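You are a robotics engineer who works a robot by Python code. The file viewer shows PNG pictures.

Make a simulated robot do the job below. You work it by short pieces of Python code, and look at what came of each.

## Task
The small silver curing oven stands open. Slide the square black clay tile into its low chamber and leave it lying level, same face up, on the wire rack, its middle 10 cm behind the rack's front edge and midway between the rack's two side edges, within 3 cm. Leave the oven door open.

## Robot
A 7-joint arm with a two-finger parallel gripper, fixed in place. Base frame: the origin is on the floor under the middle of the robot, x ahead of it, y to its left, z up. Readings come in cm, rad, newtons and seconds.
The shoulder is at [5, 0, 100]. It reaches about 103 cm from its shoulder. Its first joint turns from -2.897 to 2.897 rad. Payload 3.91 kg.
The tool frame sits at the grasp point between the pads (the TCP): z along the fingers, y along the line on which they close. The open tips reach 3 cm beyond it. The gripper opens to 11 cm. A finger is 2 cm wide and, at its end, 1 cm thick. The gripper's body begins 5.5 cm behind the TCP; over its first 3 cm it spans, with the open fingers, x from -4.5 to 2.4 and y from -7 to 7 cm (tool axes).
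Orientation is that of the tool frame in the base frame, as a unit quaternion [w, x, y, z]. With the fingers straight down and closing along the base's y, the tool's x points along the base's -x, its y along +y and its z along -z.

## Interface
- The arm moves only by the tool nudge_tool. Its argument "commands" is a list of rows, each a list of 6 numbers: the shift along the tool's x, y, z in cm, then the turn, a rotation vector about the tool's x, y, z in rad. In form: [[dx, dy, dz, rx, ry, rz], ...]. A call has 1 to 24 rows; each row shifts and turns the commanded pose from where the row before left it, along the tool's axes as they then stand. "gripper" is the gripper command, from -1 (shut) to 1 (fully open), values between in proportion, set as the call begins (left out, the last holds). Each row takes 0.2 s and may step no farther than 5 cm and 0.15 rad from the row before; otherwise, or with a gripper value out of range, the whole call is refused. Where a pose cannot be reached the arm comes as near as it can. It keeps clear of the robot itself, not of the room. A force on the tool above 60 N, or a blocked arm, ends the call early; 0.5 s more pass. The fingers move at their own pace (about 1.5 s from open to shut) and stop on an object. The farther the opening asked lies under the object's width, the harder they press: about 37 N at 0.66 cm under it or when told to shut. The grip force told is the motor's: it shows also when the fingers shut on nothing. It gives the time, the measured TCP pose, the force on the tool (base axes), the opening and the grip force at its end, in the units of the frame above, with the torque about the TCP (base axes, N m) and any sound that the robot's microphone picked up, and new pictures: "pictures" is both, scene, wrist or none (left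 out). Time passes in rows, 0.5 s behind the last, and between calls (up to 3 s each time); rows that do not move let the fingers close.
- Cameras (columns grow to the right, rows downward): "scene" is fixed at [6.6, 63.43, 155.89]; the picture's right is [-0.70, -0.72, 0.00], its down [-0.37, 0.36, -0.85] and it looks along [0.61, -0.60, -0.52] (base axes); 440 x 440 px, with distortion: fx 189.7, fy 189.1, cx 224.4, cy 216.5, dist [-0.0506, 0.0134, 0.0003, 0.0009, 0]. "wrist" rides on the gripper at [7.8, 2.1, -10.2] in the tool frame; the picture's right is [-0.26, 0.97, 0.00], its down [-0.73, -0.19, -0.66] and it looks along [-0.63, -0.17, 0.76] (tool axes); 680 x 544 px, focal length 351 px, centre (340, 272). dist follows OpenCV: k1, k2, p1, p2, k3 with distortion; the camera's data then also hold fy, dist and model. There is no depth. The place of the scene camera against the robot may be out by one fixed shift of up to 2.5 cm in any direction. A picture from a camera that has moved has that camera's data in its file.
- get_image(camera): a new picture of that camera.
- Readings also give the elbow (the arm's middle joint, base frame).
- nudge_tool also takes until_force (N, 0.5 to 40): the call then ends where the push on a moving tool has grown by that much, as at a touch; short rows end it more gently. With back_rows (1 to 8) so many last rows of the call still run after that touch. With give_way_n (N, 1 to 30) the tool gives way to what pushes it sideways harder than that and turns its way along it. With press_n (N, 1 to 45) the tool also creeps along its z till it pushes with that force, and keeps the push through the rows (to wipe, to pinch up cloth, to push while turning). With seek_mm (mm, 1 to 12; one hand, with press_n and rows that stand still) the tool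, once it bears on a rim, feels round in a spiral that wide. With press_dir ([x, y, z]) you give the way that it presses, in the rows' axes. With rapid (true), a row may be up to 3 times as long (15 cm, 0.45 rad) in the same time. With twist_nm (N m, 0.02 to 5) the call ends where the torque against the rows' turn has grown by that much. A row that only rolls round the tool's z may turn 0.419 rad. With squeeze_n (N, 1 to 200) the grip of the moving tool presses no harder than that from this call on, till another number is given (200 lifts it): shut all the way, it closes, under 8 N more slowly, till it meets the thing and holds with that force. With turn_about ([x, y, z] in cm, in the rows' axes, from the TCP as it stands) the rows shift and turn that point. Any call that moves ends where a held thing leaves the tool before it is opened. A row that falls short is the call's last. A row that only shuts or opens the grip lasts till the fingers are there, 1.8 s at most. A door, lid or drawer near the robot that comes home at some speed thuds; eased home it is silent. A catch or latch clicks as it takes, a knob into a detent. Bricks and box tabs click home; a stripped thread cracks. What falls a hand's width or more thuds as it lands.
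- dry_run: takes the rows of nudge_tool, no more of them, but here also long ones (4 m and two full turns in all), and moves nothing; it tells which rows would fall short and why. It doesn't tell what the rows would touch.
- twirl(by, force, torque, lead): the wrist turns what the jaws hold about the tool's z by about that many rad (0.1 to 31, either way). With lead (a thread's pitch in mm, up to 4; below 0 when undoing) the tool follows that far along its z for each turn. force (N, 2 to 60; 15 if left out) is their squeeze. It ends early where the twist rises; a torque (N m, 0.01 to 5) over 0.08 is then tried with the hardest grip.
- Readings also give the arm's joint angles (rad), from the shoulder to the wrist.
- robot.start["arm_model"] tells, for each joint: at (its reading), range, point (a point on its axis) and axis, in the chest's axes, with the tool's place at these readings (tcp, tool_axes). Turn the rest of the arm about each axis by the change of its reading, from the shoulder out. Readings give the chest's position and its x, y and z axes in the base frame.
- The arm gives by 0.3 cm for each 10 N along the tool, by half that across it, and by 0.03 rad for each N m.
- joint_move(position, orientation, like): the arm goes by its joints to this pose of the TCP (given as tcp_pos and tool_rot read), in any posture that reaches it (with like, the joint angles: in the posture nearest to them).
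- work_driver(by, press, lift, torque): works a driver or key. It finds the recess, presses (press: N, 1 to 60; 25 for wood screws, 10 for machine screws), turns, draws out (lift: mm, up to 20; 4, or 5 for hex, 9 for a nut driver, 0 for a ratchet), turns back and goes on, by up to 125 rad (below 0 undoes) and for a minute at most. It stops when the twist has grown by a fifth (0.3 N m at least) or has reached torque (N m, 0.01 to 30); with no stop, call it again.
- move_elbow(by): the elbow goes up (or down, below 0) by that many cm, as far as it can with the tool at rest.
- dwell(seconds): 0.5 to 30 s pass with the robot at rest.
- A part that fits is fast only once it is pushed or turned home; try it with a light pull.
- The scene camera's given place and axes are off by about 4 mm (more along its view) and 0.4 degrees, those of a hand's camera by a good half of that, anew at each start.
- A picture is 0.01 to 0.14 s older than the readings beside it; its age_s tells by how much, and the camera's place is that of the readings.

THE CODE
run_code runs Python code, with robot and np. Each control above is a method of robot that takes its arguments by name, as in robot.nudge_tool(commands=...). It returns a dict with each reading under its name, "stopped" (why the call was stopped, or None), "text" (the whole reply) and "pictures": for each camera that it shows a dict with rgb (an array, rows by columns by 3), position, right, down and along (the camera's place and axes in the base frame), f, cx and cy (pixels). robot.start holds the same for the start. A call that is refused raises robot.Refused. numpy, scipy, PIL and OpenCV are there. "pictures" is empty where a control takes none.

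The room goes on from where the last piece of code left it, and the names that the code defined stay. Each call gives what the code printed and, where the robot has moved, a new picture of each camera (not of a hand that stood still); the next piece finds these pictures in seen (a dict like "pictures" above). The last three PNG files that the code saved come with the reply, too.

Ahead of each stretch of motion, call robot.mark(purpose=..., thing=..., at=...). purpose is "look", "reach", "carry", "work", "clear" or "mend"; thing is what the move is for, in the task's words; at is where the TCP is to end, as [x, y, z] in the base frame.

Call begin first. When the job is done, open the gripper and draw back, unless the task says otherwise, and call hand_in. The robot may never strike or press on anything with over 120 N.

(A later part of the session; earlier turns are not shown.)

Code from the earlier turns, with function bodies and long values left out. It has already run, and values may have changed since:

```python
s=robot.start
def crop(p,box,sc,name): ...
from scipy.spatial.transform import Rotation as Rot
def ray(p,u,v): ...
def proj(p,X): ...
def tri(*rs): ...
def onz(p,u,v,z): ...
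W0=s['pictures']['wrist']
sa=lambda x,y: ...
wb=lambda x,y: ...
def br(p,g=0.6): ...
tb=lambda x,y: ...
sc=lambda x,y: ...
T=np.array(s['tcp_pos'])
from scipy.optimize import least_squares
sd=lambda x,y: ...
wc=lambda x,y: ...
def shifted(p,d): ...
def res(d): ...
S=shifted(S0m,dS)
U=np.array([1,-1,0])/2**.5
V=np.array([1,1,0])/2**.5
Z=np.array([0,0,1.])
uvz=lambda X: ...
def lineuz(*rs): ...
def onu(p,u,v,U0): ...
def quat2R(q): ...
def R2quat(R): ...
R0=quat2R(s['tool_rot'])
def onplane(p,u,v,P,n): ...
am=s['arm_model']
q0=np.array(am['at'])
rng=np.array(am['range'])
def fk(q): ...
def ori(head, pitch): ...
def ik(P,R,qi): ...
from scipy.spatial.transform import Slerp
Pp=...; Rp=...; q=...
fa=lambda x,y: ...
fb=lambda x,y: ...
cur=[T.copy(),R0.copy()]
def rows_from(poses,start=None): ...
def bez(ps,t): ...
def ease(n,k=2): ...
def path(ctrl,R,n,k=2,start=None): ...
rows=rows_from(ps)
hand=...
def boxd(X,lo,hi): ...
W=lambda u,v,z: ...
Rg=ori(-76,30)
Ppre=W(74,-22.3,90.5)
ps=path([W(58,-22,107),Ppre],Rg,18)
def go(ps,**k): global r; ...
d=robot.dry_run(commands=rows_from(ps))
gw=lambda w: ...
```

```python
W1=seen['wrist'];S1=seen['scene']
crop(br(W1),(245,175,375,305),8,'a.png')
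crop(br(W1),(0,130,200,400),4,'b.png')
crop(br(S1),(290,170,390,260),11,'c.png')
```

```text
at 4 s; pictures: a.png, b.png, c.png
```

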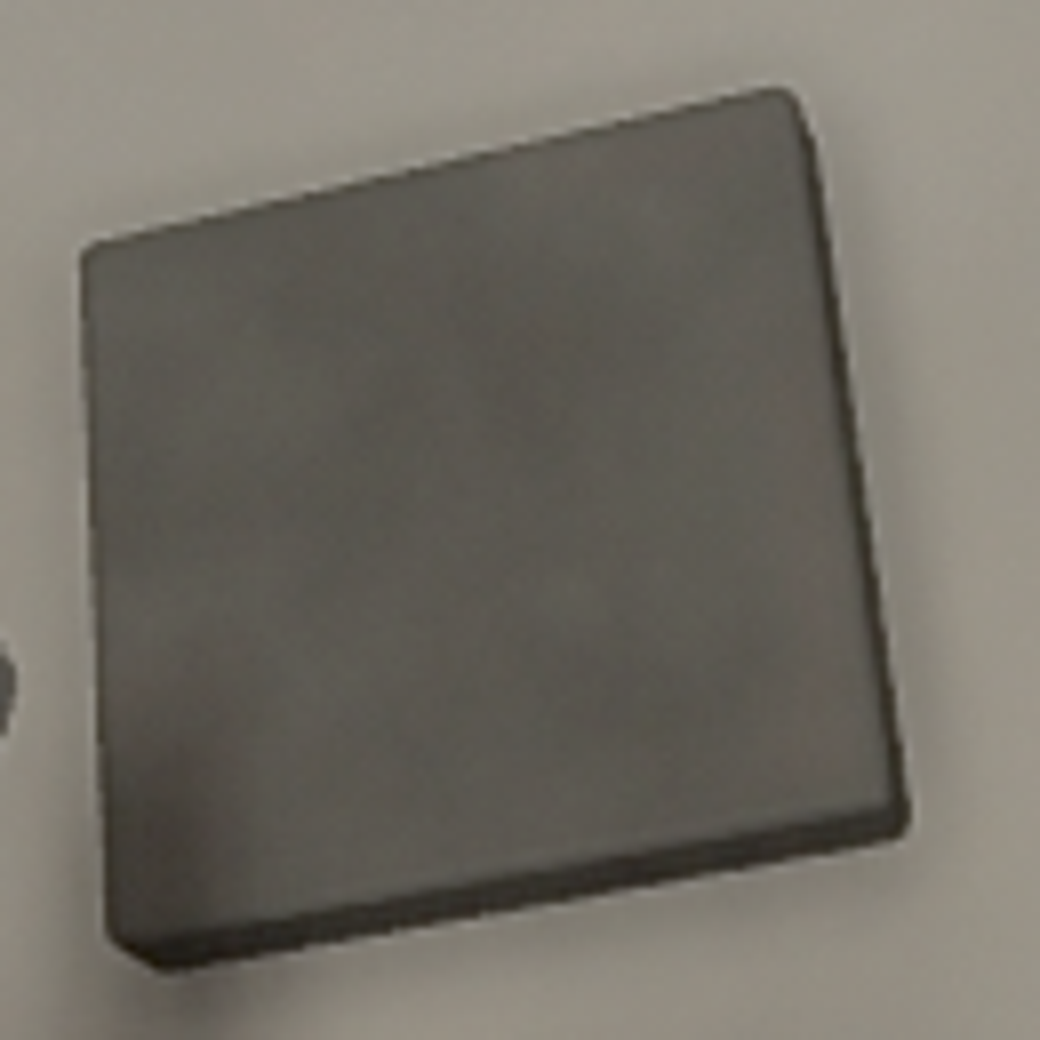

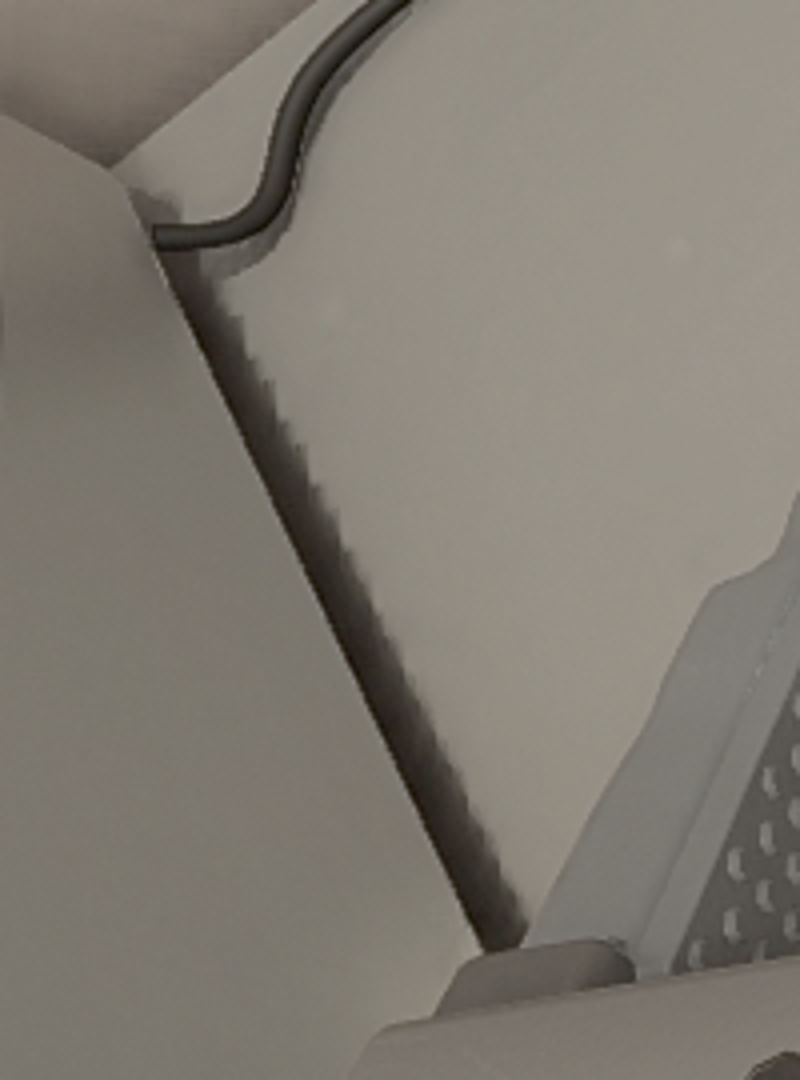

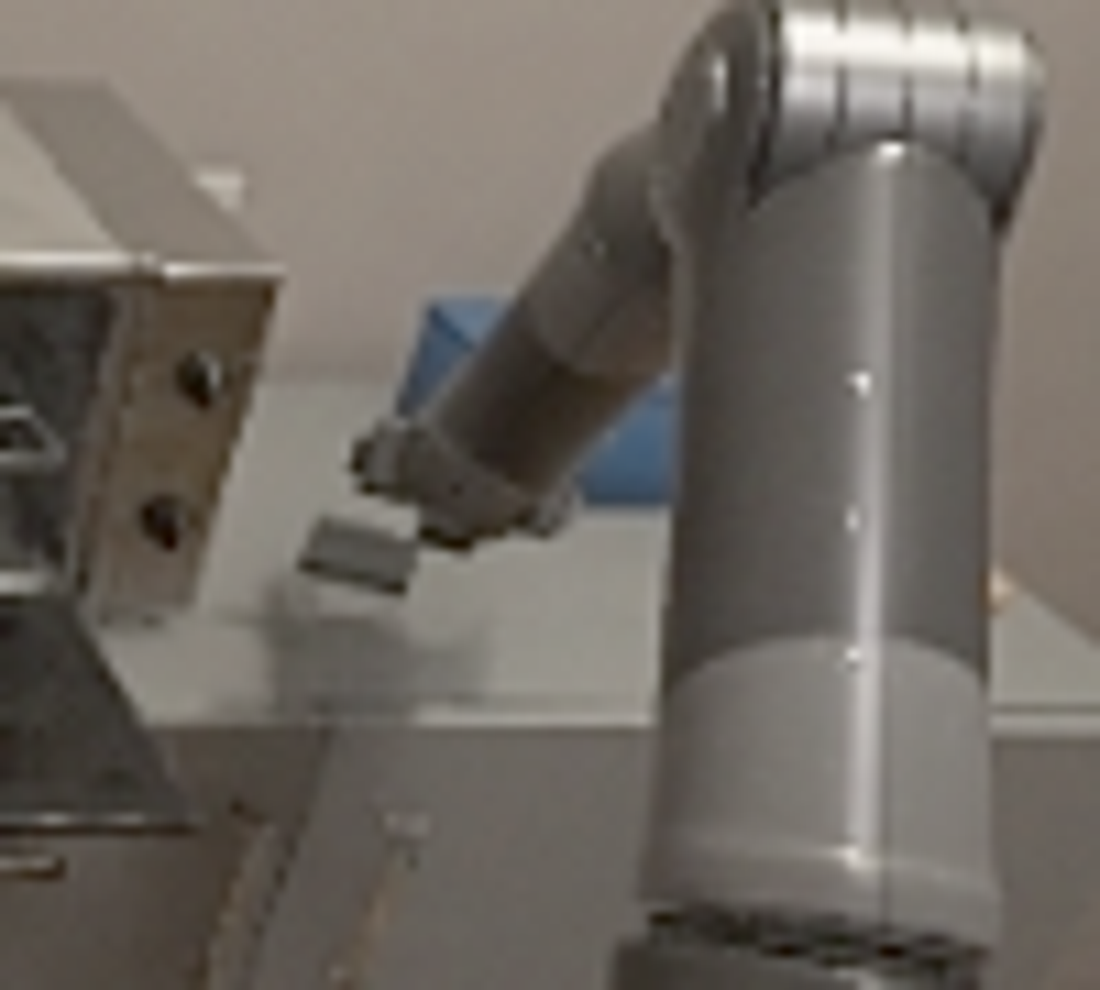

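```python
def cc(x0,y0,k): return lambda x,y:(x0+(x+.5)/k-.5,y0+(y+.5)/k-.5)
t1=cc(245,175,8);o1=cc(0,130,4)
C=[]
for a,b in [((148,386),(892,803)),((447,214),(108,944)),((774,528),(80,248)),((486,682),(794,82))]:
    X,e=tri(ray(W0,*tb(*a)),ray(W1,*t1(*b)));print(X,e)
print('other order')
for a,b in [((447,214),(892,803)),((774,528),(108,944)),((486,682),(80,248)),((148,386),(794,82))]:
    X,e=tri(ray(W0,*tb(*a)),ray(W1,*t1(*b)));print(X,e);C.append(X)
C=np.array(C);E=np.roll(C,-1,0)-C
print(C.mean(0),uvz(C.mean(0)),np.linalg.norm(E,axis=1),np.degrees(np.arctan2(E[:,1],E[:,0])))
for a,b in [((471,187),(912,836)),((793,495),(158,976))]: print('bottom',tri(ray(W0,*tb(*a)),ray(W1,*t1(*b))))
print('box',tri(ray(W0,*wb(134,386)),ray(W1,364,85)))
print('spot',tri(ray(W0,*wb(46,199)),ray(W1,539,131)),tri(ray(W0,*wb(216,538)),ray(W1,*o1(681,247))))
for z in (80.5,81,81.5):
    print([uvz(onz(W1,*o1(*c),z)) for c in [(160,270),(485,950)]],uvz(onz(W0,*wc(135,145),z)),uvz(onz(W0,*wc(155,122),z)))
```

```text
[ 35.134 -67.342  91.679] [0.36, 0.36]
[ 37.89  -66.601  88.02 ] [2.61, 2.61]
[ 58.118 -86.899  59.32 ] [0.86, 0.86]
[ 37.548 -67.287  93.327] [2.82, 2.82]
other order
[ 37.624 -70.121  81.958] [0.05, 0.05]
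[ 44.225 -68.707  81.843] [0.13, 0.13]
[ 45.576 -74.975  82.219] [0.19, 0.19]
[ 38.904 -76.159  82.589] [0.04, 0.04]
[ 41.582 -72.491  82.152] [ 80.662 -21.856  82.152] [6.752 6.422 6.786 6.204] [  12.09   -77.838 -169.936  101.967]
bottom (array([ 37.606, -70.073,  81.203]), [0.06, 0.06])
bottom (array([ 44.132, -68.628,  81.058]), [0.14, 0.14])
box (array([ 38.226, -84.667,  82.475]), [0.12, 0.12])
spot (array([ 26.366, -81.057,  80.885]), [0.16, 0.16]) (array([ 37.552, -66.497,  99.871]), [1.36, 1.36])
[array([103.136,  -5.792,  80.5  ]), array([83.071, -5.941, 80.5  ])] [74.1   -6.602 80.5  ] [73.058 -6.392 80.5  ]
[array([102.354,  -6.155,  81.   ]), array([82.744, -6.301, 81.   ])] [73.697 -6.638 81.   ] [72.665 -6.43  81.   ]
[array([101.572,  -6.519,  81.5  ]), array([82.418, -6.661, 81.5  ])] [73.293 -6.673 81.5  ] [72.273 -6.468 81.5  ]
at 4 s; pictures: none, as the robot has not moved
```

```python
crop(br(W1),(590,230,680,350),8,'a.png')
g=W1['rgb'].mean(2)
e1=[(x,245+np.argmin(g[245:320,x])) for x in (620,640,660,678)];print(e1)
g=W0['rgb'].mean(2)
e0=[]
for x in (5,100,200,295):
    y=int(82+x*(144/308));e0.append((x,y-5+np.argmin(g[y-5:y+6,x])))
print(e0)
for z in (79,80,81,82):
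    print(z,[uvz(onz(W0,*c,z))[:2] for c in e0],[uvz(onz(W1,*c,z))[:2] for c in e1])
for z in (79,80,81,82):
    print(z,[uvz(onz(W0,*wb(*c),z))[:2] for c in [(100,541),(310,603)]],[uvz(onz(W1,*c,z))[:2] for c in [o1(112,166),o1(318,2),(238,1)]])
```

```text
[(620, np.int64(305)), (640, np.int64(287)), (660, np.int64(269)), (678, np.int64(253))]
[(5, np.int64(83)), (100, np.int64(127)), (200, np.int64(175)), (295, np.int64(219))]
79 [array([ 66.267, -41.363]), array([ 66.135, -30.263]), array([ 66.24 , -16.406]), array([66.079, -0.674])] [array([ 65.022, -33.672]), array([ 65.037, -35.293]), array([ 65.052, -36.921]), array([ 65.057, -38.383])]
80 [array([ 65.642, -40.732]), array([ 65.513, -29.855]), array([ 65.616, -16.277]), array([65.458, -0.863])] [array([ 65.178, -33.168]), array([ 65.192, -34.72 ]), array([ 65.206, -36.279]), array([ 65.211, -37.678])]
81 [array([ 65.018, -40.1  ]), array([ 64.892, -29.447]), array([ 64.992, -16.149]), array([64.838, -1.051])] [array([ 65.333, -32.663]), array([ 65.346, -34.146]), array([ 65.36 , -35.636]), array([ 65.365, -36.974])]
82 [array([ 64.394, -39.468]), array([ 64.27 , -29.039]), array([ 64.369, -16.02 ]), array([64.217, -1.239])] [array([ 65.488, -32.159]), array([ 65.501, -33.573]), array([ 65.514, -34.994]), array([ 65.518, -36.269])]
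79 [array([110.563, -36.473]), array([110.267, -19.767])] [array([109.89 ,  -4.709]), array([109.743, -11.581]), array([109.625, -33.301])]
80 [array([109.046, -35.94 ]), array([108.756, -19.571])] [array([108.139,  -5.436]), array([107.997, -12.015]), array([107.884, -32.812])]
81 [array([107.529, -35.407]), array([107.246, -19.374])] [array([106.387,  -6.163]), array([106.252, -12.45 ]), array([106.144, -32.324])]
82 [array([106.012, -34.874]), array([105.735, -19.178])] [array([104.635,  -6.889]), array([104.506, -12.885]), array([104.404, -31.836])]
at 4 s; pictures: a.png
```

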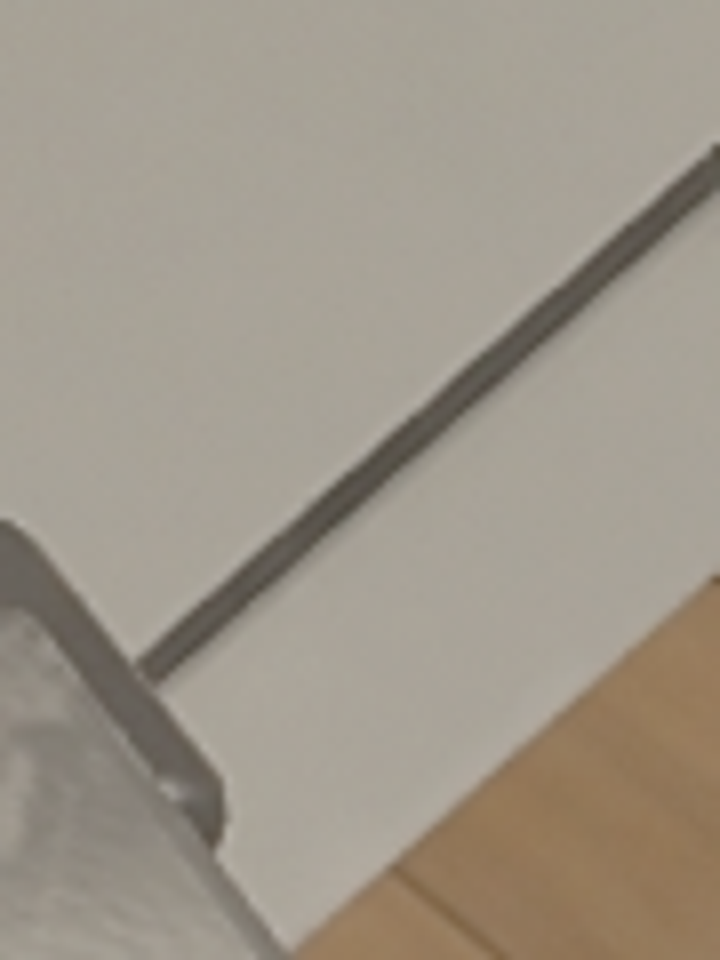

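```python
C=np.array([onz(W1,*t1(*b),81.4) for b in [(892,803),(108,944),(80,248),(794,82)]]);E=np.roll(C,-1,0)-C
print(C.mean(0),np.linalg.norm(E,axis=1),np.degrees(np.arctan2(E[:,1],E[:,0])))
hd=-77.8;H=np.array([np.cos(np.radians(hd)),np.sin(np.radians(hd)),0])
Rg=ori(hd,30);Pg=C.mean(0)-3.25*H;Pg[2]=84.3
ps=path([Pg+[-0.4,0.2,2.5],Pg],Rg,7)
print(Pg,[round(float(boxd(hand@r_.T+p,[73,-6.6,79],[106,39,106])),1) for p,r_ in ps])
robot.mark(purpose='reach',thing='square black clay tile',at=Pg.tolist())
go(ps);
```

```text
[ 41.764 -72.844  81.4  ] [6.784 6.737 6.811 6.77 ] [  12.806  -76.848 -166.919  102.926]
[ 41.078 -69.668  84.3  ] [4.9, 4.1, 3.1, 2.5, 1.8, 1.4, 1.3]
t: 6.1
tcp_pos: [40.95, -69.87, 84.22]
tool_rot: [0.314, 0.675, -0.542, 0.389]
contact_force: [0.5, 0.1, -0.1]
ft_torque: [0.02, -0.01, 0.0]
width: 9.5
grasp_force: 0.0
joint angles: [0.981, 0.864, -0.052, 1.639, -2.482, 0.457, -0.398]
elbow: [24.11, -28.58, 124.21]
joints allow a turn about the tool's z of: [5.061, -3.316]
chest position: [-0.02, -0.01, 100.06]
chest axes: [[1.0, 0.0, -0.0001], [0.0, 1.0, 0.0001], [0.0001, -0.0001, 1.0]]
uvz [ 78.362 -20.45   84.22 ] err [-0.128 -0.202 -0.08 ] [-0.001  0.002  0.003]
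at 6 s; pictures: scene, wrist
```

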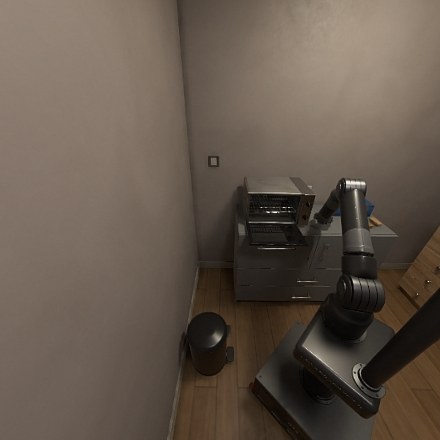

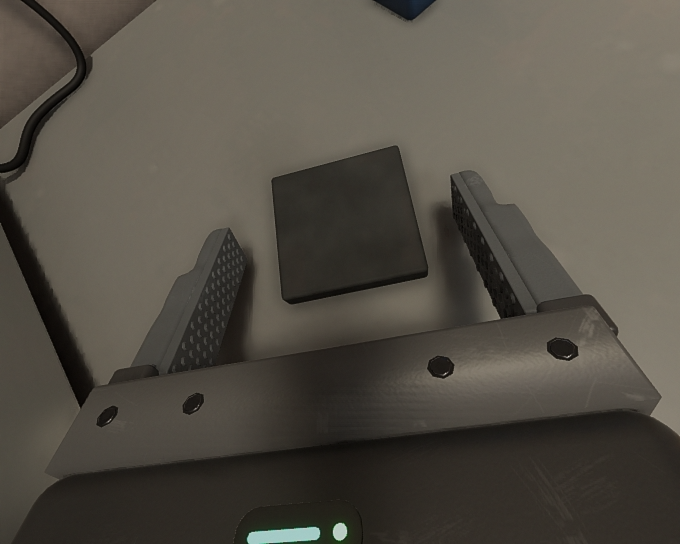

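```python
W2=seen['wrist']
crop(br(W2),(260,135,440,315),6,'a.png')
for z in (80.8,81.4,82):
    C2=np.array([onz(W2,*b,z) for b in [(427,269),(282,299),(271.5,178),(398,145)]]);E=np.roll(C2,-1,0)-C2
    C1=np.array([onz(W1,*t1(*b),z) for b in [(892,803),(108,944),(80,248),(794,82)]])
    print(C2.mean(0),C1.mean(0),np.linalg.norm(E,axis=1),np.linalg.norm(np.roll(C1,-1,0)-C1,axis=1),np.degrees(np.arctan2(E[:,1],E[:,0])),(C2.mean(0)-r['tcp_pos'])@np.c_[H,Rg[:,1]])
```

```text
[ 41.942 -73.098  80.8  ] [ 42.009 -73.096  80.8  ] [6.862 6.857 6.903 6.805] [6.977 6.928 7.004 6.962] [  13.051  -77.119 -167.383  102.533] [ 3.365 -0.288]
[ 41.785 -72.799  81.4  ] [ 41.764 -72.844  81.4  ] [6.592 6.587 6.632 6.537] [6.784 6.737 6.811 6.77 ] [  13.051  -77.119 -167.383  102.533] [ 3.04  -0.197]
[ 41.628 -72.501  82.   ] [ 41.519 -72.593  82.   ] [6.322 6.317 6.36  6.269] [6.592 6.546 6.617 6.577] [  13.051  -77.119 -167.383  102.533] [ 2.715 -0.107]
at 6 s; pictures: a.png
```

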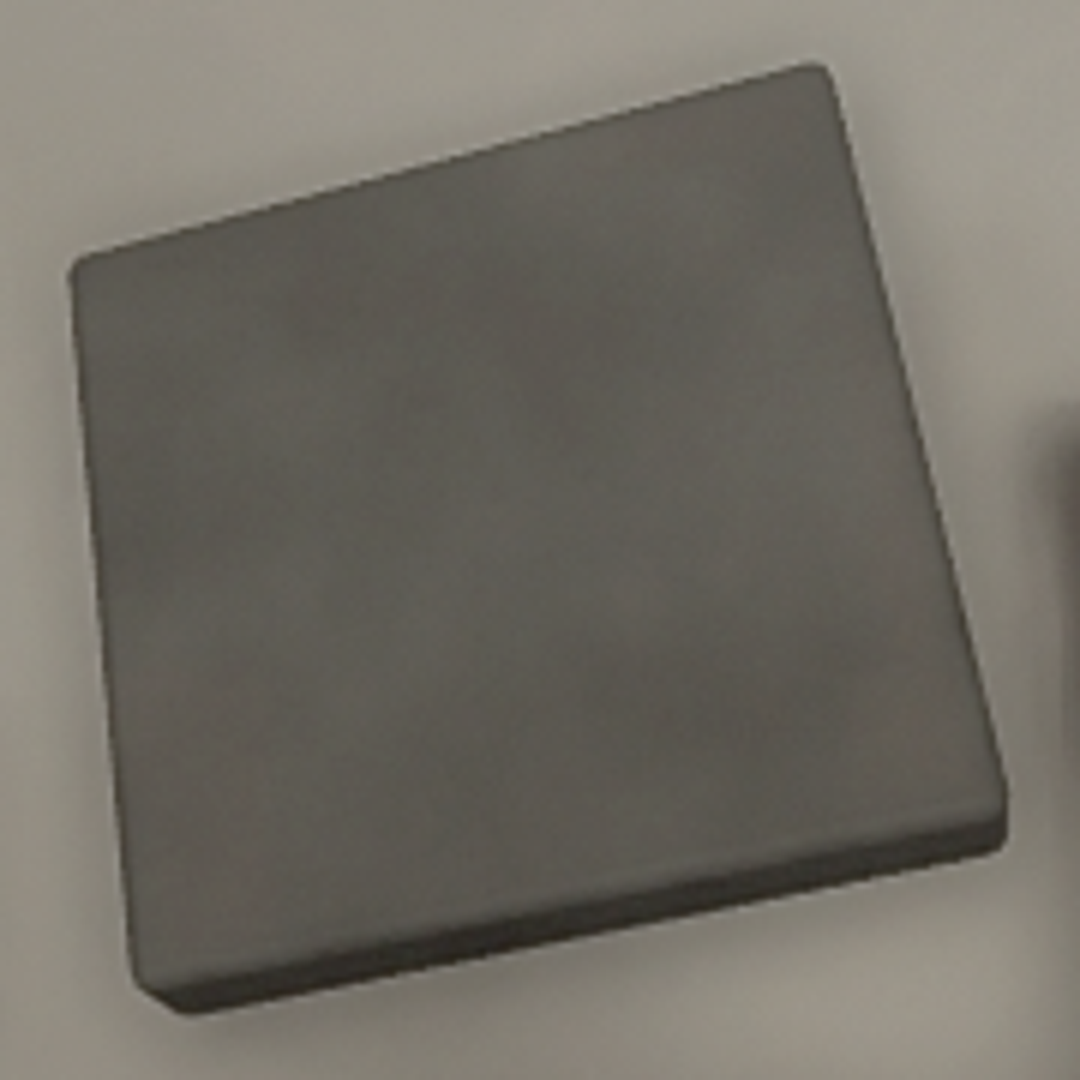

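```python
Rg=ori(-77.2,30)
P1=cur[0]-0.22*Rg[:,1]
ps=[(P1-Z*d,Rg) for d in (0.5,1.0,1.3,1.5,1.7,1.9,2.1,2.3,2.5,2.7,2.9,3.1)]
robot.mark(purpose='reach',thing='square black clay tile',at=(P1-2*Z).tolist())
go(ps,until_force=3);
```

```text
t: 8.3
tcp_pos: [41.24, -69.71, 82.4]
tool_rot: [0.312, 0.677, -0.54, 0.391]
contact_force: [-1.1, -0.7, 1.5]
ft_torque: [0.02, -0.04, -0.01]
width: 9.5
grasp_force: 0.0
joint angles: [0.995, 0.897, -0.031, 1.632, -2.52, 0.485, -0.374]
elbow: [23.89, -29.72, 122.95]
joints allow a turn about the tool's z of: [4.887, -3.316]
chest position: [-0.03, 0.0, 100.06]
chest axes: [[1.0, 0.0, 0.0], [0.0, 1.0, 0.0], [0.0, 0.0, 1.0]]
stopped in row 8: the force on the tool changed by as much as was asked; the commanded pose now lies on the row's line, as far along as the tool got
uvz [ 78.453 -20.131  82.4  ] err [0. 0. 0.] [0. 0. 0.]
at 8 s; pictures: scene, wrist
```

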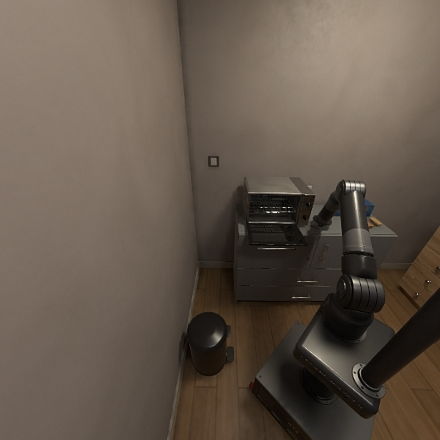

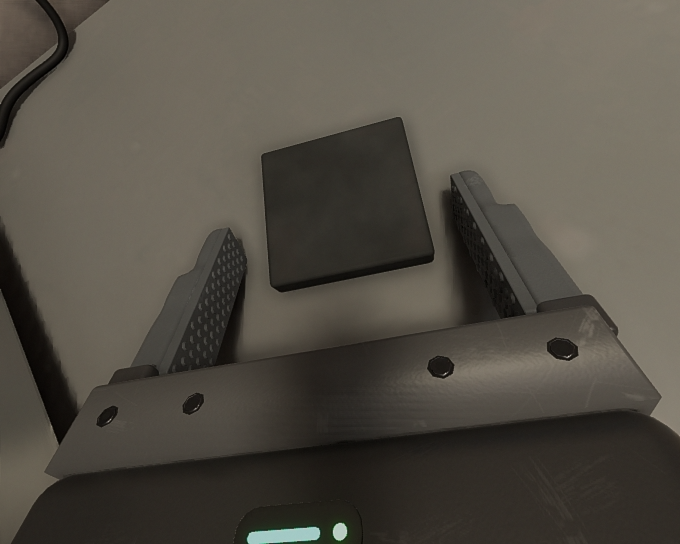

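```python
W3=seen['wrist']
Pg=cur[0]+0.13*Z+0.3*H
robot.mark(purpose='reach',thing='square black clay tile',at=Pg.tolist())
go([(Pg,cur[1].copy())]*3,gripper=-1,squeeze_n=22);
```

```text
t: 9.3
tcp_pos: [41.28, -69.99, 82.43]
tool_rot: [0.312, 0.677, -0.54, 0.39]
contact_force: [0.0, 0.3, 1.2]
mean force: [0.0, -0.2, 0.17]
ft_torque: [0.02, -0.01, -0.02]
width: 7.11
grasp_force: 0.1
joint angles: [0.993, 0.899, -0.035, 1.625, -2.515, 0.476, -0.377]
elbow: [24.35, -29.82, 123.09]
joints allow a turn about the tool's z of: [4.887, -3.316]
chest position: [-0.03, 0.0, 100.06]
chest axes: [[1.0, 0.0, -0.0001], [0.0, 1.0, 0.0], [0.0001, 0.0, 1.0]]
uvz [ 78.68  -20.301  82.43 ] err [-0.023  0.013 -0.1  ] [ 0.001  0.001 -0.001]
at 10 s; pictures: scene, wrist
```

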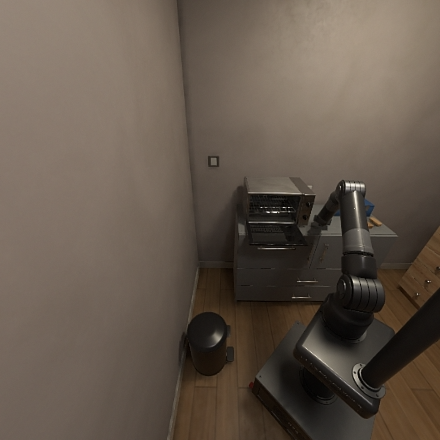

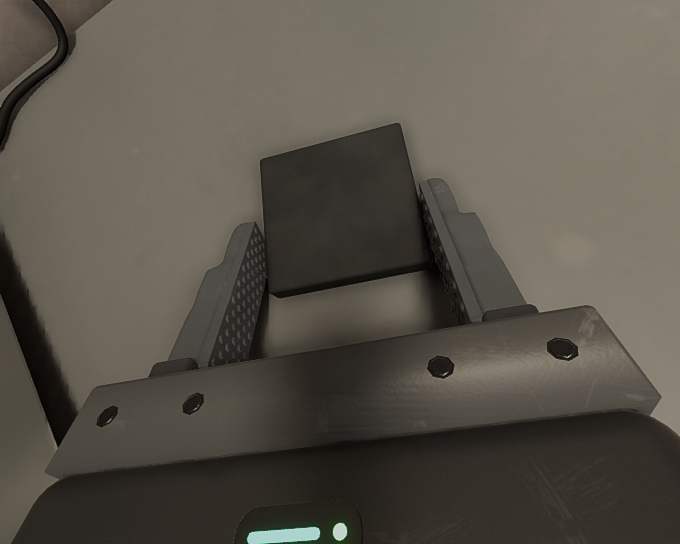

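```python
g=robot.get_image(camera='wrist');print(g['text']);W4=g['pictures']['wrist']
Ro=ori(-45,30)
Pf=W(63,19.5,99)
ctrl=[W(78,-22,92),W(60,-24,97),W(55,-12,99),W(57,14,99),Pf]
ps=path(ctrl,Ro,24,k=3)
tile_pts=np.array([Rg.T@(H*a+Rg[:,1]*b+Z*c) for a in(-0.2,7) for b in(-3.5,3.5) for c in(-2.3,-1.3)])
allp=np.r_[hand,tile_pts]
print([round(float(boxd(allp@r_.T+p,[73,-6.6,79],[106,39,106])),1) for p,r_ in ps])
print([round(float(boxd(allp@r_.T+p,[70.5,-5,86],[75,-1,101])),1) for p,r_ in ps])
print([round(float(boxd(allp@r_.T+p,[49,1,79],[75,38,84])),1) for p,r_ in ps])
print(np.array([uvz(p) for p,_ in ps]))
rows=rows_from(ps);print(np.linalg.norm(np.array(rows)[:,:3],axis=1));print(robot.dry_run(commands=rows)['text'])
```

```text
taken
[1.4, 1.9, 2.9, 3.7, 4.9, 5.7, 6.2, 6.9, 6.6, 5.9, 5.8, 6.0, 5.3, 6.0, 6.7, 7.1, 7.1, 6.9, 6.5, 5.7, 4.8, 4.0, 3.3, 3.0]
[2.5, 2.7, 3.1, 3.9, 5.3, 6.1, 6.7, 6.9, 7.0, 6.4, 5.1, 4.6, 4.1, 3.5, 4.2, 5.6, 5.7, 6.5, 8.8, 11.1, 12.6, 13.6, 14.2, 14.4]
[8.2, 8.9, 9.8, 11.1, 12.2, 13.2, 13.7, 13.8, 13.6, 13.2, 12.8, 12.4, 11.9, 11.5, 11.8, 12.1, 12.3, 12.4, 12.5, 12.6, 12.6, 12.6, 12.6, 12.6]
[[ 78.64  -20.396  83.087]
 [ 78.373 -20.596  84.165]
 [ 77.677 -20.868  85.689]
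 [ 76.31  -21.125  87.558]
 [ 74.581 -21.193  89.246]
 [ 72.624 -21.01   90.764]
 [ 70.556 -20.523  92.12 ]
 [ 68.474 -19.691  93.322]
 [ 66.463 -18.484  94.379]
 [ 64.589 -16.887  95.3  ]
 [ 62.907 -14.897  96.093]
 [ 61.46  -12.525  96.767]
 [ 60.276  -9.795  97.33 ]
 [ 59.376  -6.749  97.792]
 [ 58.77   -3.442  98.162]
 [ 58.462   0.053  98.449]
 [ 58.448   3.647  98.662]
 [ 58.717   7.234  98.813]
 [ 59.257  10.689  98.911]
 [ 60.048  13.869  98.967]
 [ 61.072  16.611  98.993]
 [ 61.981  18.272  98.999]
 [ 62.649  19.144  99.   ]
 [ 63.     19.5    99.   ]]
[0.57  1.128 1.698 2.329 2.418 2.483 2.521 2.544 2.573 2.628 2.723 2.86
 3.028 3.21  3.382 3.52  3.601 3.6   3.498 3.277 2.927 1.893 1.098 0.5  ]
every row is in reach
at 10 s; pictures: scene, wrist
```

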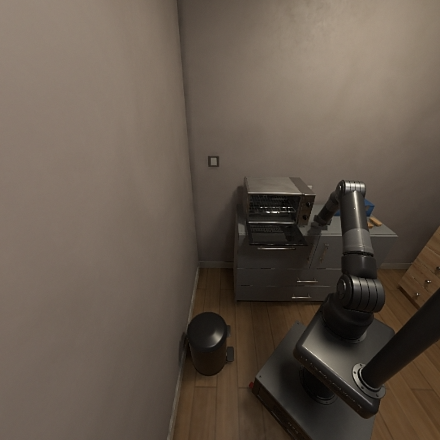

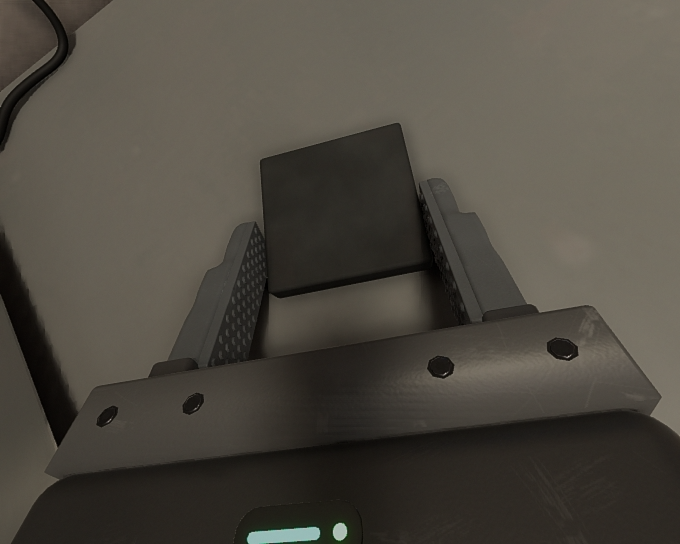

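```python
d=robot.dwell(seconds=0.5);print(d['width'],d['grasp_force'],d['tcp_pos'],d['contact_force'])
Pf=W(61,19.5,100)
ctrl=[W(78,-22.5,92),W(59,-25,97),W(53.5,-12,100),W(56,14,100),Pf]
ps=path(ctrl,Ro,24,k=3)
if d['grasp_force']>12 and d['width']>6:
    zg=d['tcp_pos'][2]
    robot.mark(purpose='carry',thing='square black clay tile',at=Pf.tolist())
    go(ps)
```

```text
6.94 21.7 [41.29, -69.99, 82.41] [0.2, 0.3, 0.0]
t: 15.2
tcp_pos: [57.11, -29.25, 99.89]
tool_rot: [0.192, 0.8, -0.33, 0.462]
contact_force: [-1.3, -0.1, -2.0]
ft_torque: [0.03, 0.04, 0.01]
width: 6.93
grasp_force: 21.1
joint angles: [1.161, 0.4, 0.876, 2.21, -2.213, 0.702, -0.853]
elbow: [15.26, -15.7, 137.76]
joints allow a turn about the tool's z of: [5.236, -2.443]
chest position: [-0.02, 0.0, 100.06]
chest axes: [[1.0, 0.0, -0.0001], [0.0, 1.0, 0.0], [0.0001, 0.0, 1.0]]
uvz [61.066 19.7   99.89 ] err [ 0.188  0.095 -0.11 ] [-0.002  0.001  0.002]
at 15 s; pictures: scene, wrist
```

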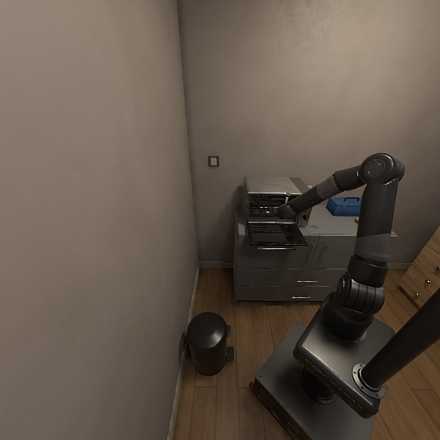

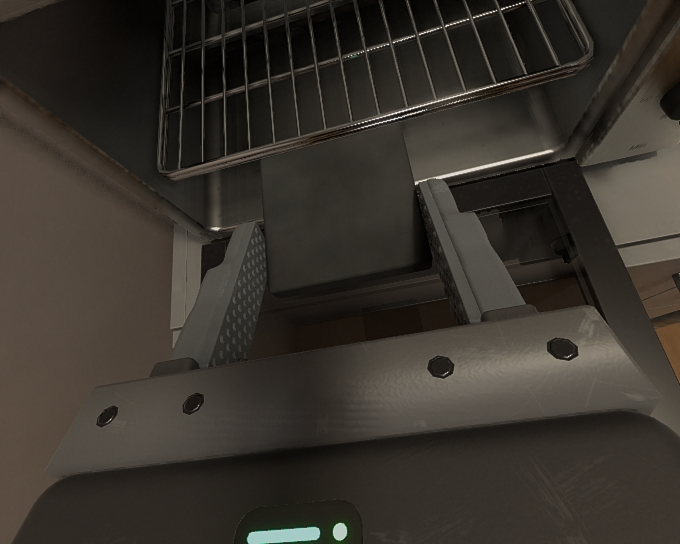

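```python
W5=seen['wrist'];S5=seen['scene']
crop(br(W5,.5),(0,0,340,260),4,'a.png')
crop(br(W5,.5),(340,0,680,260),4,'b.png')
crop(br(S5),(235,170,335,260),11,'c.png')
print(uvz(W5['position']))
```

```text
[ 55.89   17.522 111.73 ]
at 15 s; pictures: a.png, b.png, c.png
```

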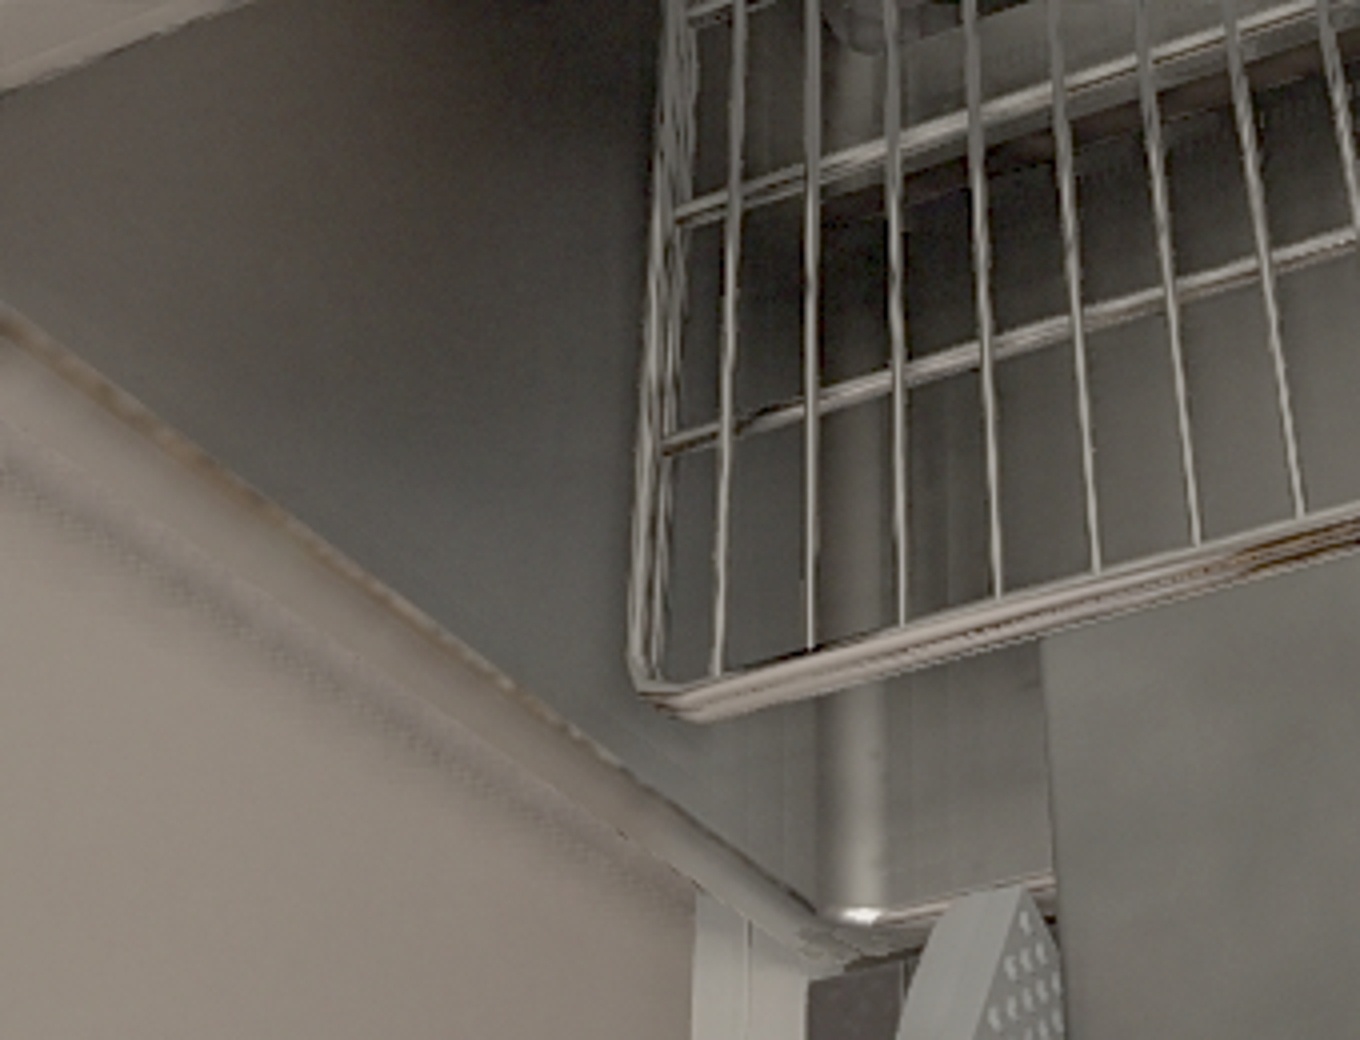

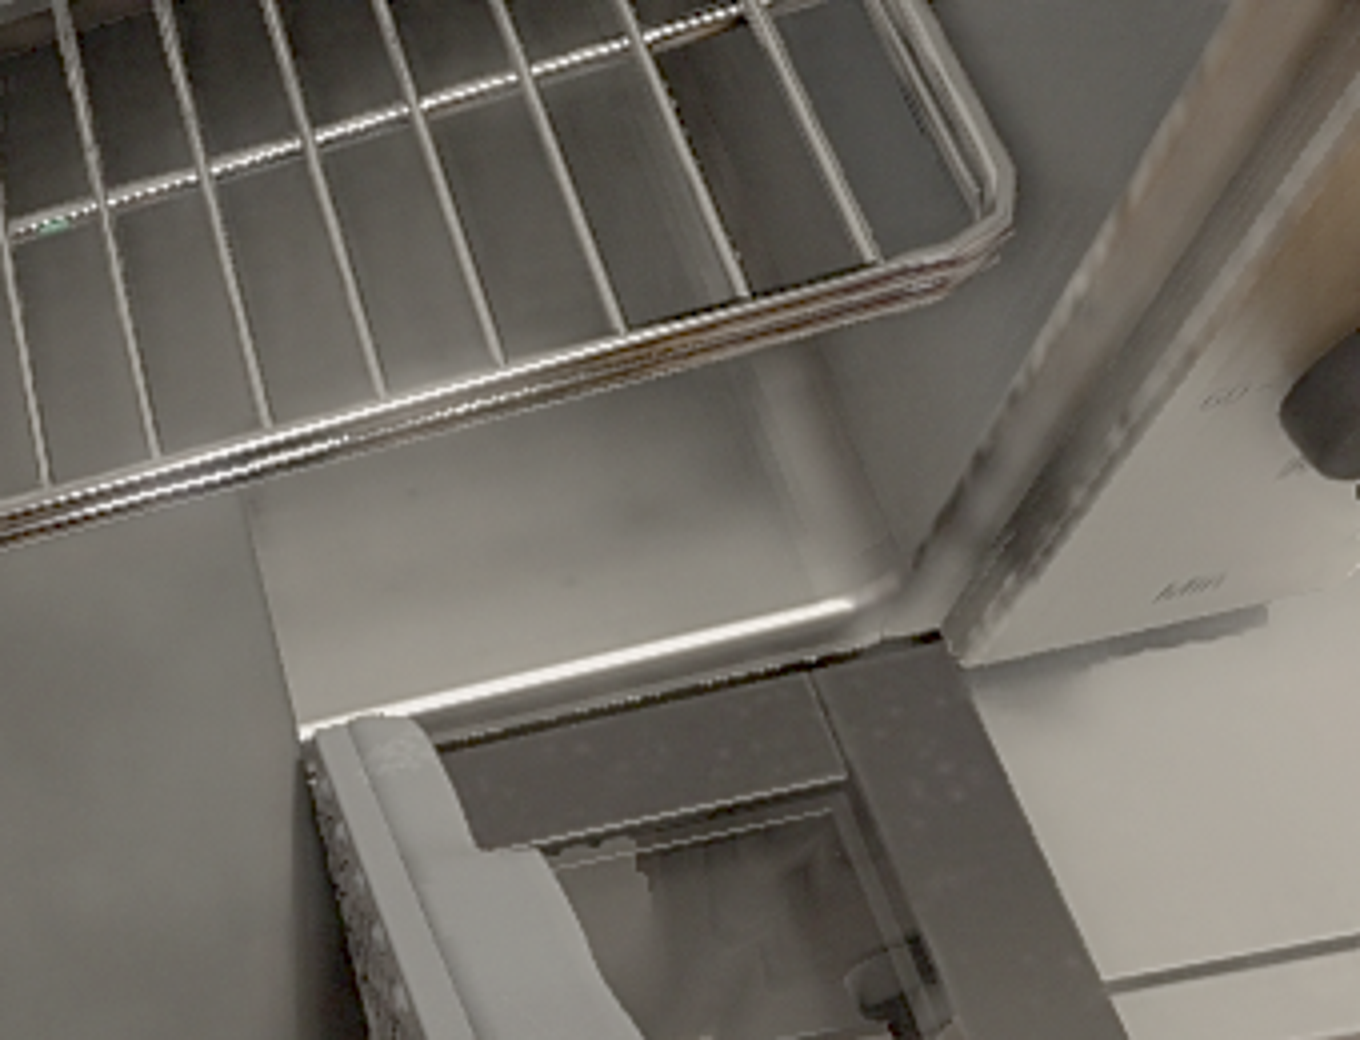

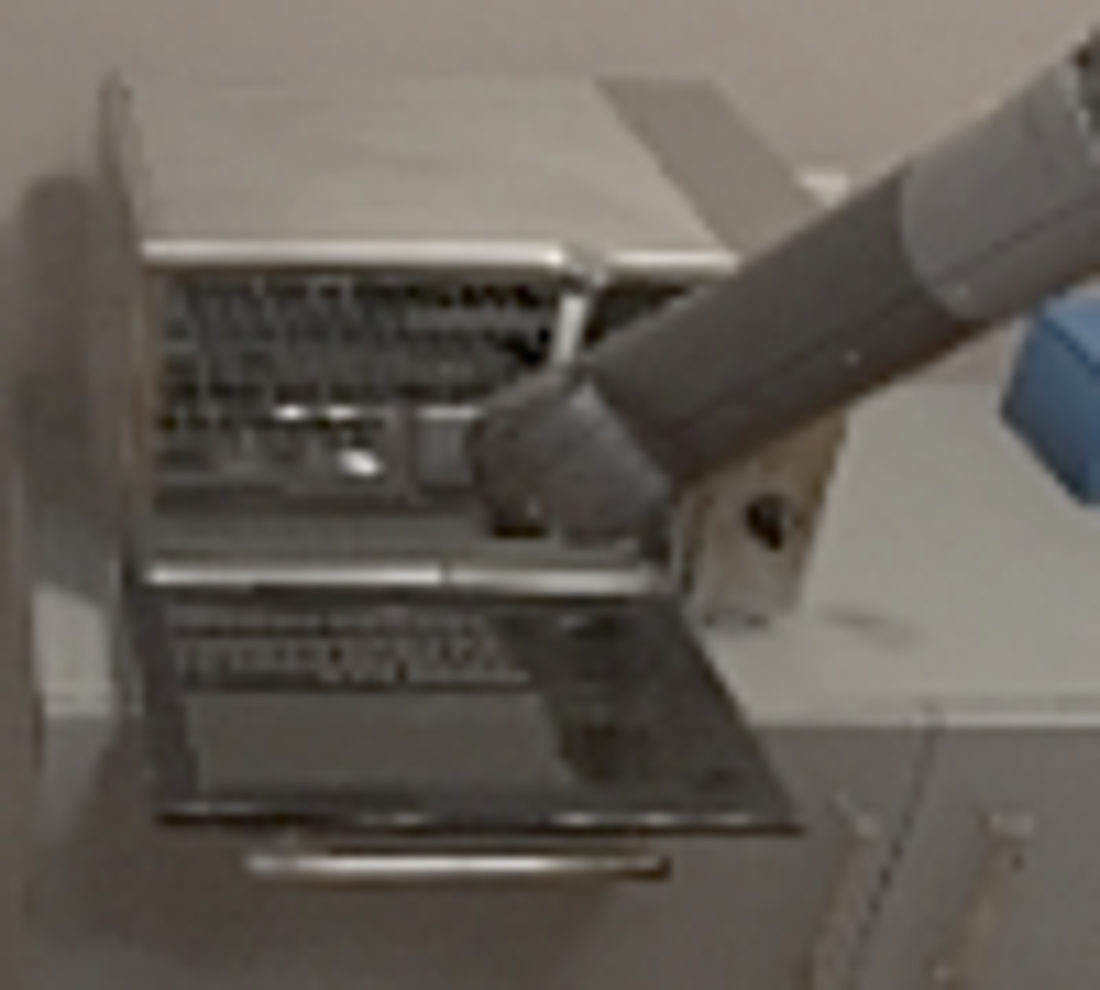

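```python
a5=cc(0,0,4);b5=cc(340,0,4)
for a,b in [((355,735),(752,8)),((415,755),(637,42)),((480,775),(523,75)),((378,238),(962,665)),((255,222),(1190,588))]:
    X,e=tri(ray(W0,*wc(*a)),ray(W5,*b5(*b)));print(uvz(X),e)
for z in (91.5,92,92.5,93,93.5):
    print(z,'front top',[uvz(onz(W5,*c,z))[:2] for c in (a5(700,692),a5(1300,527),b5(880,272))],'front low',uvz(onz(W5,*b5(880,310),z))[:2],'left',[uvz(onz(W5,*c,z))[:2] for c in (a5(635,640),a5(662,100))],'right',[uvz(onz(W5,*c,z))[:2] for c in (b5(1000,160),b5(922,10))])
for u in (73,74,75): print('top edge',uvz(onu(W5,*a5(2,95),u)),uvz(onu(W5,*a5(240,3),u)),uvz(onu(S,*sc(300,278),u)),uvz(onu(S,*sc(300,245),u)))
crop(br(W5,.5),(530,10,610,100),12,'a.png')
crop(br(W0,.5),(270,295,350,365),12,'b.png')
crop(br(W5,.5),(145,95,225,195),11,'c.png')
```

```text
[81.041  4.91  91.617] [0.36, 0.36]
[81.238  6.81  91.46 ] [0.35, 0.35]
[81.253  8.834 91.429] [0.31, 0.31]
[72.422  0.478 81.724] [0.28, 0.28]
[72.121 -3.032 83.46 ] [0.34, 0.34]
91.5 front top [array([74.115, 33.124]), array([74.173, 20.865]), array([74.179,  4.929])] front low [73.439  5.164] left [array([75.812, 34.661]), array([91.573, 34.766])] right [array([75.752,  2.595]), array([79.406,  2.594])]
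92 front top [array([73.665, 32.739]), array([73.721, 20.783]), array([73.727,  5.24 ])] front low [73.005  5.469] left [array([75.32 , 34.237]), array([90.691, 34.34 ])] right [array([75.261,  2.964]), array([78.824,  2.963])]
92.5 front top [array([73.214, 32.353]), array([73.269, 20.7  ]), array([73.275,  5.551])] front low [72.571  5.775] left [array([74.827, 33.814]), array([89.809, 33.914])] right [array([74.77 ,  3.333]), array([78.243,  3.331])]
93 front top [array([72.764, 31.967]), array([72.817, 20.617]), array([72.823,  5.862])] front low [72.138  6.08 ] left [array([74.335, 33.39 ]), array([88.927, 33.488])] right [array([74.279,  3.702]), array([77.662,  3.7  ])]
93.5 front top [array([72.313, 31.582]), array([72.365, 20.535]), array([72.371,  6.174])] front low [71.704  6.385] left [array([73.842, 32.966]), array([88.045, 33.061])] right [array([73.788,  4.071]), array([77.081,  4.069])]
top edge [ 73.     32.24  104.176] [ 73.     29.141 104.176] [ 73.     28.086 104.877] [ 73.     28.302 106.991]
top edge [ 74.     33.1   103.734] [ 74.     29.82  103.735] [ 74.     27.883 104.417] [ 74.     28.101 106.55 ]
top edge [ 75.     33.96  103.293] [ 75.     30.499 103.293] [ 75.     27.681 103.958] [ 75.     27.901 106.11 ]
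at 15 s; pictures: a.png, b.png, c.png
```

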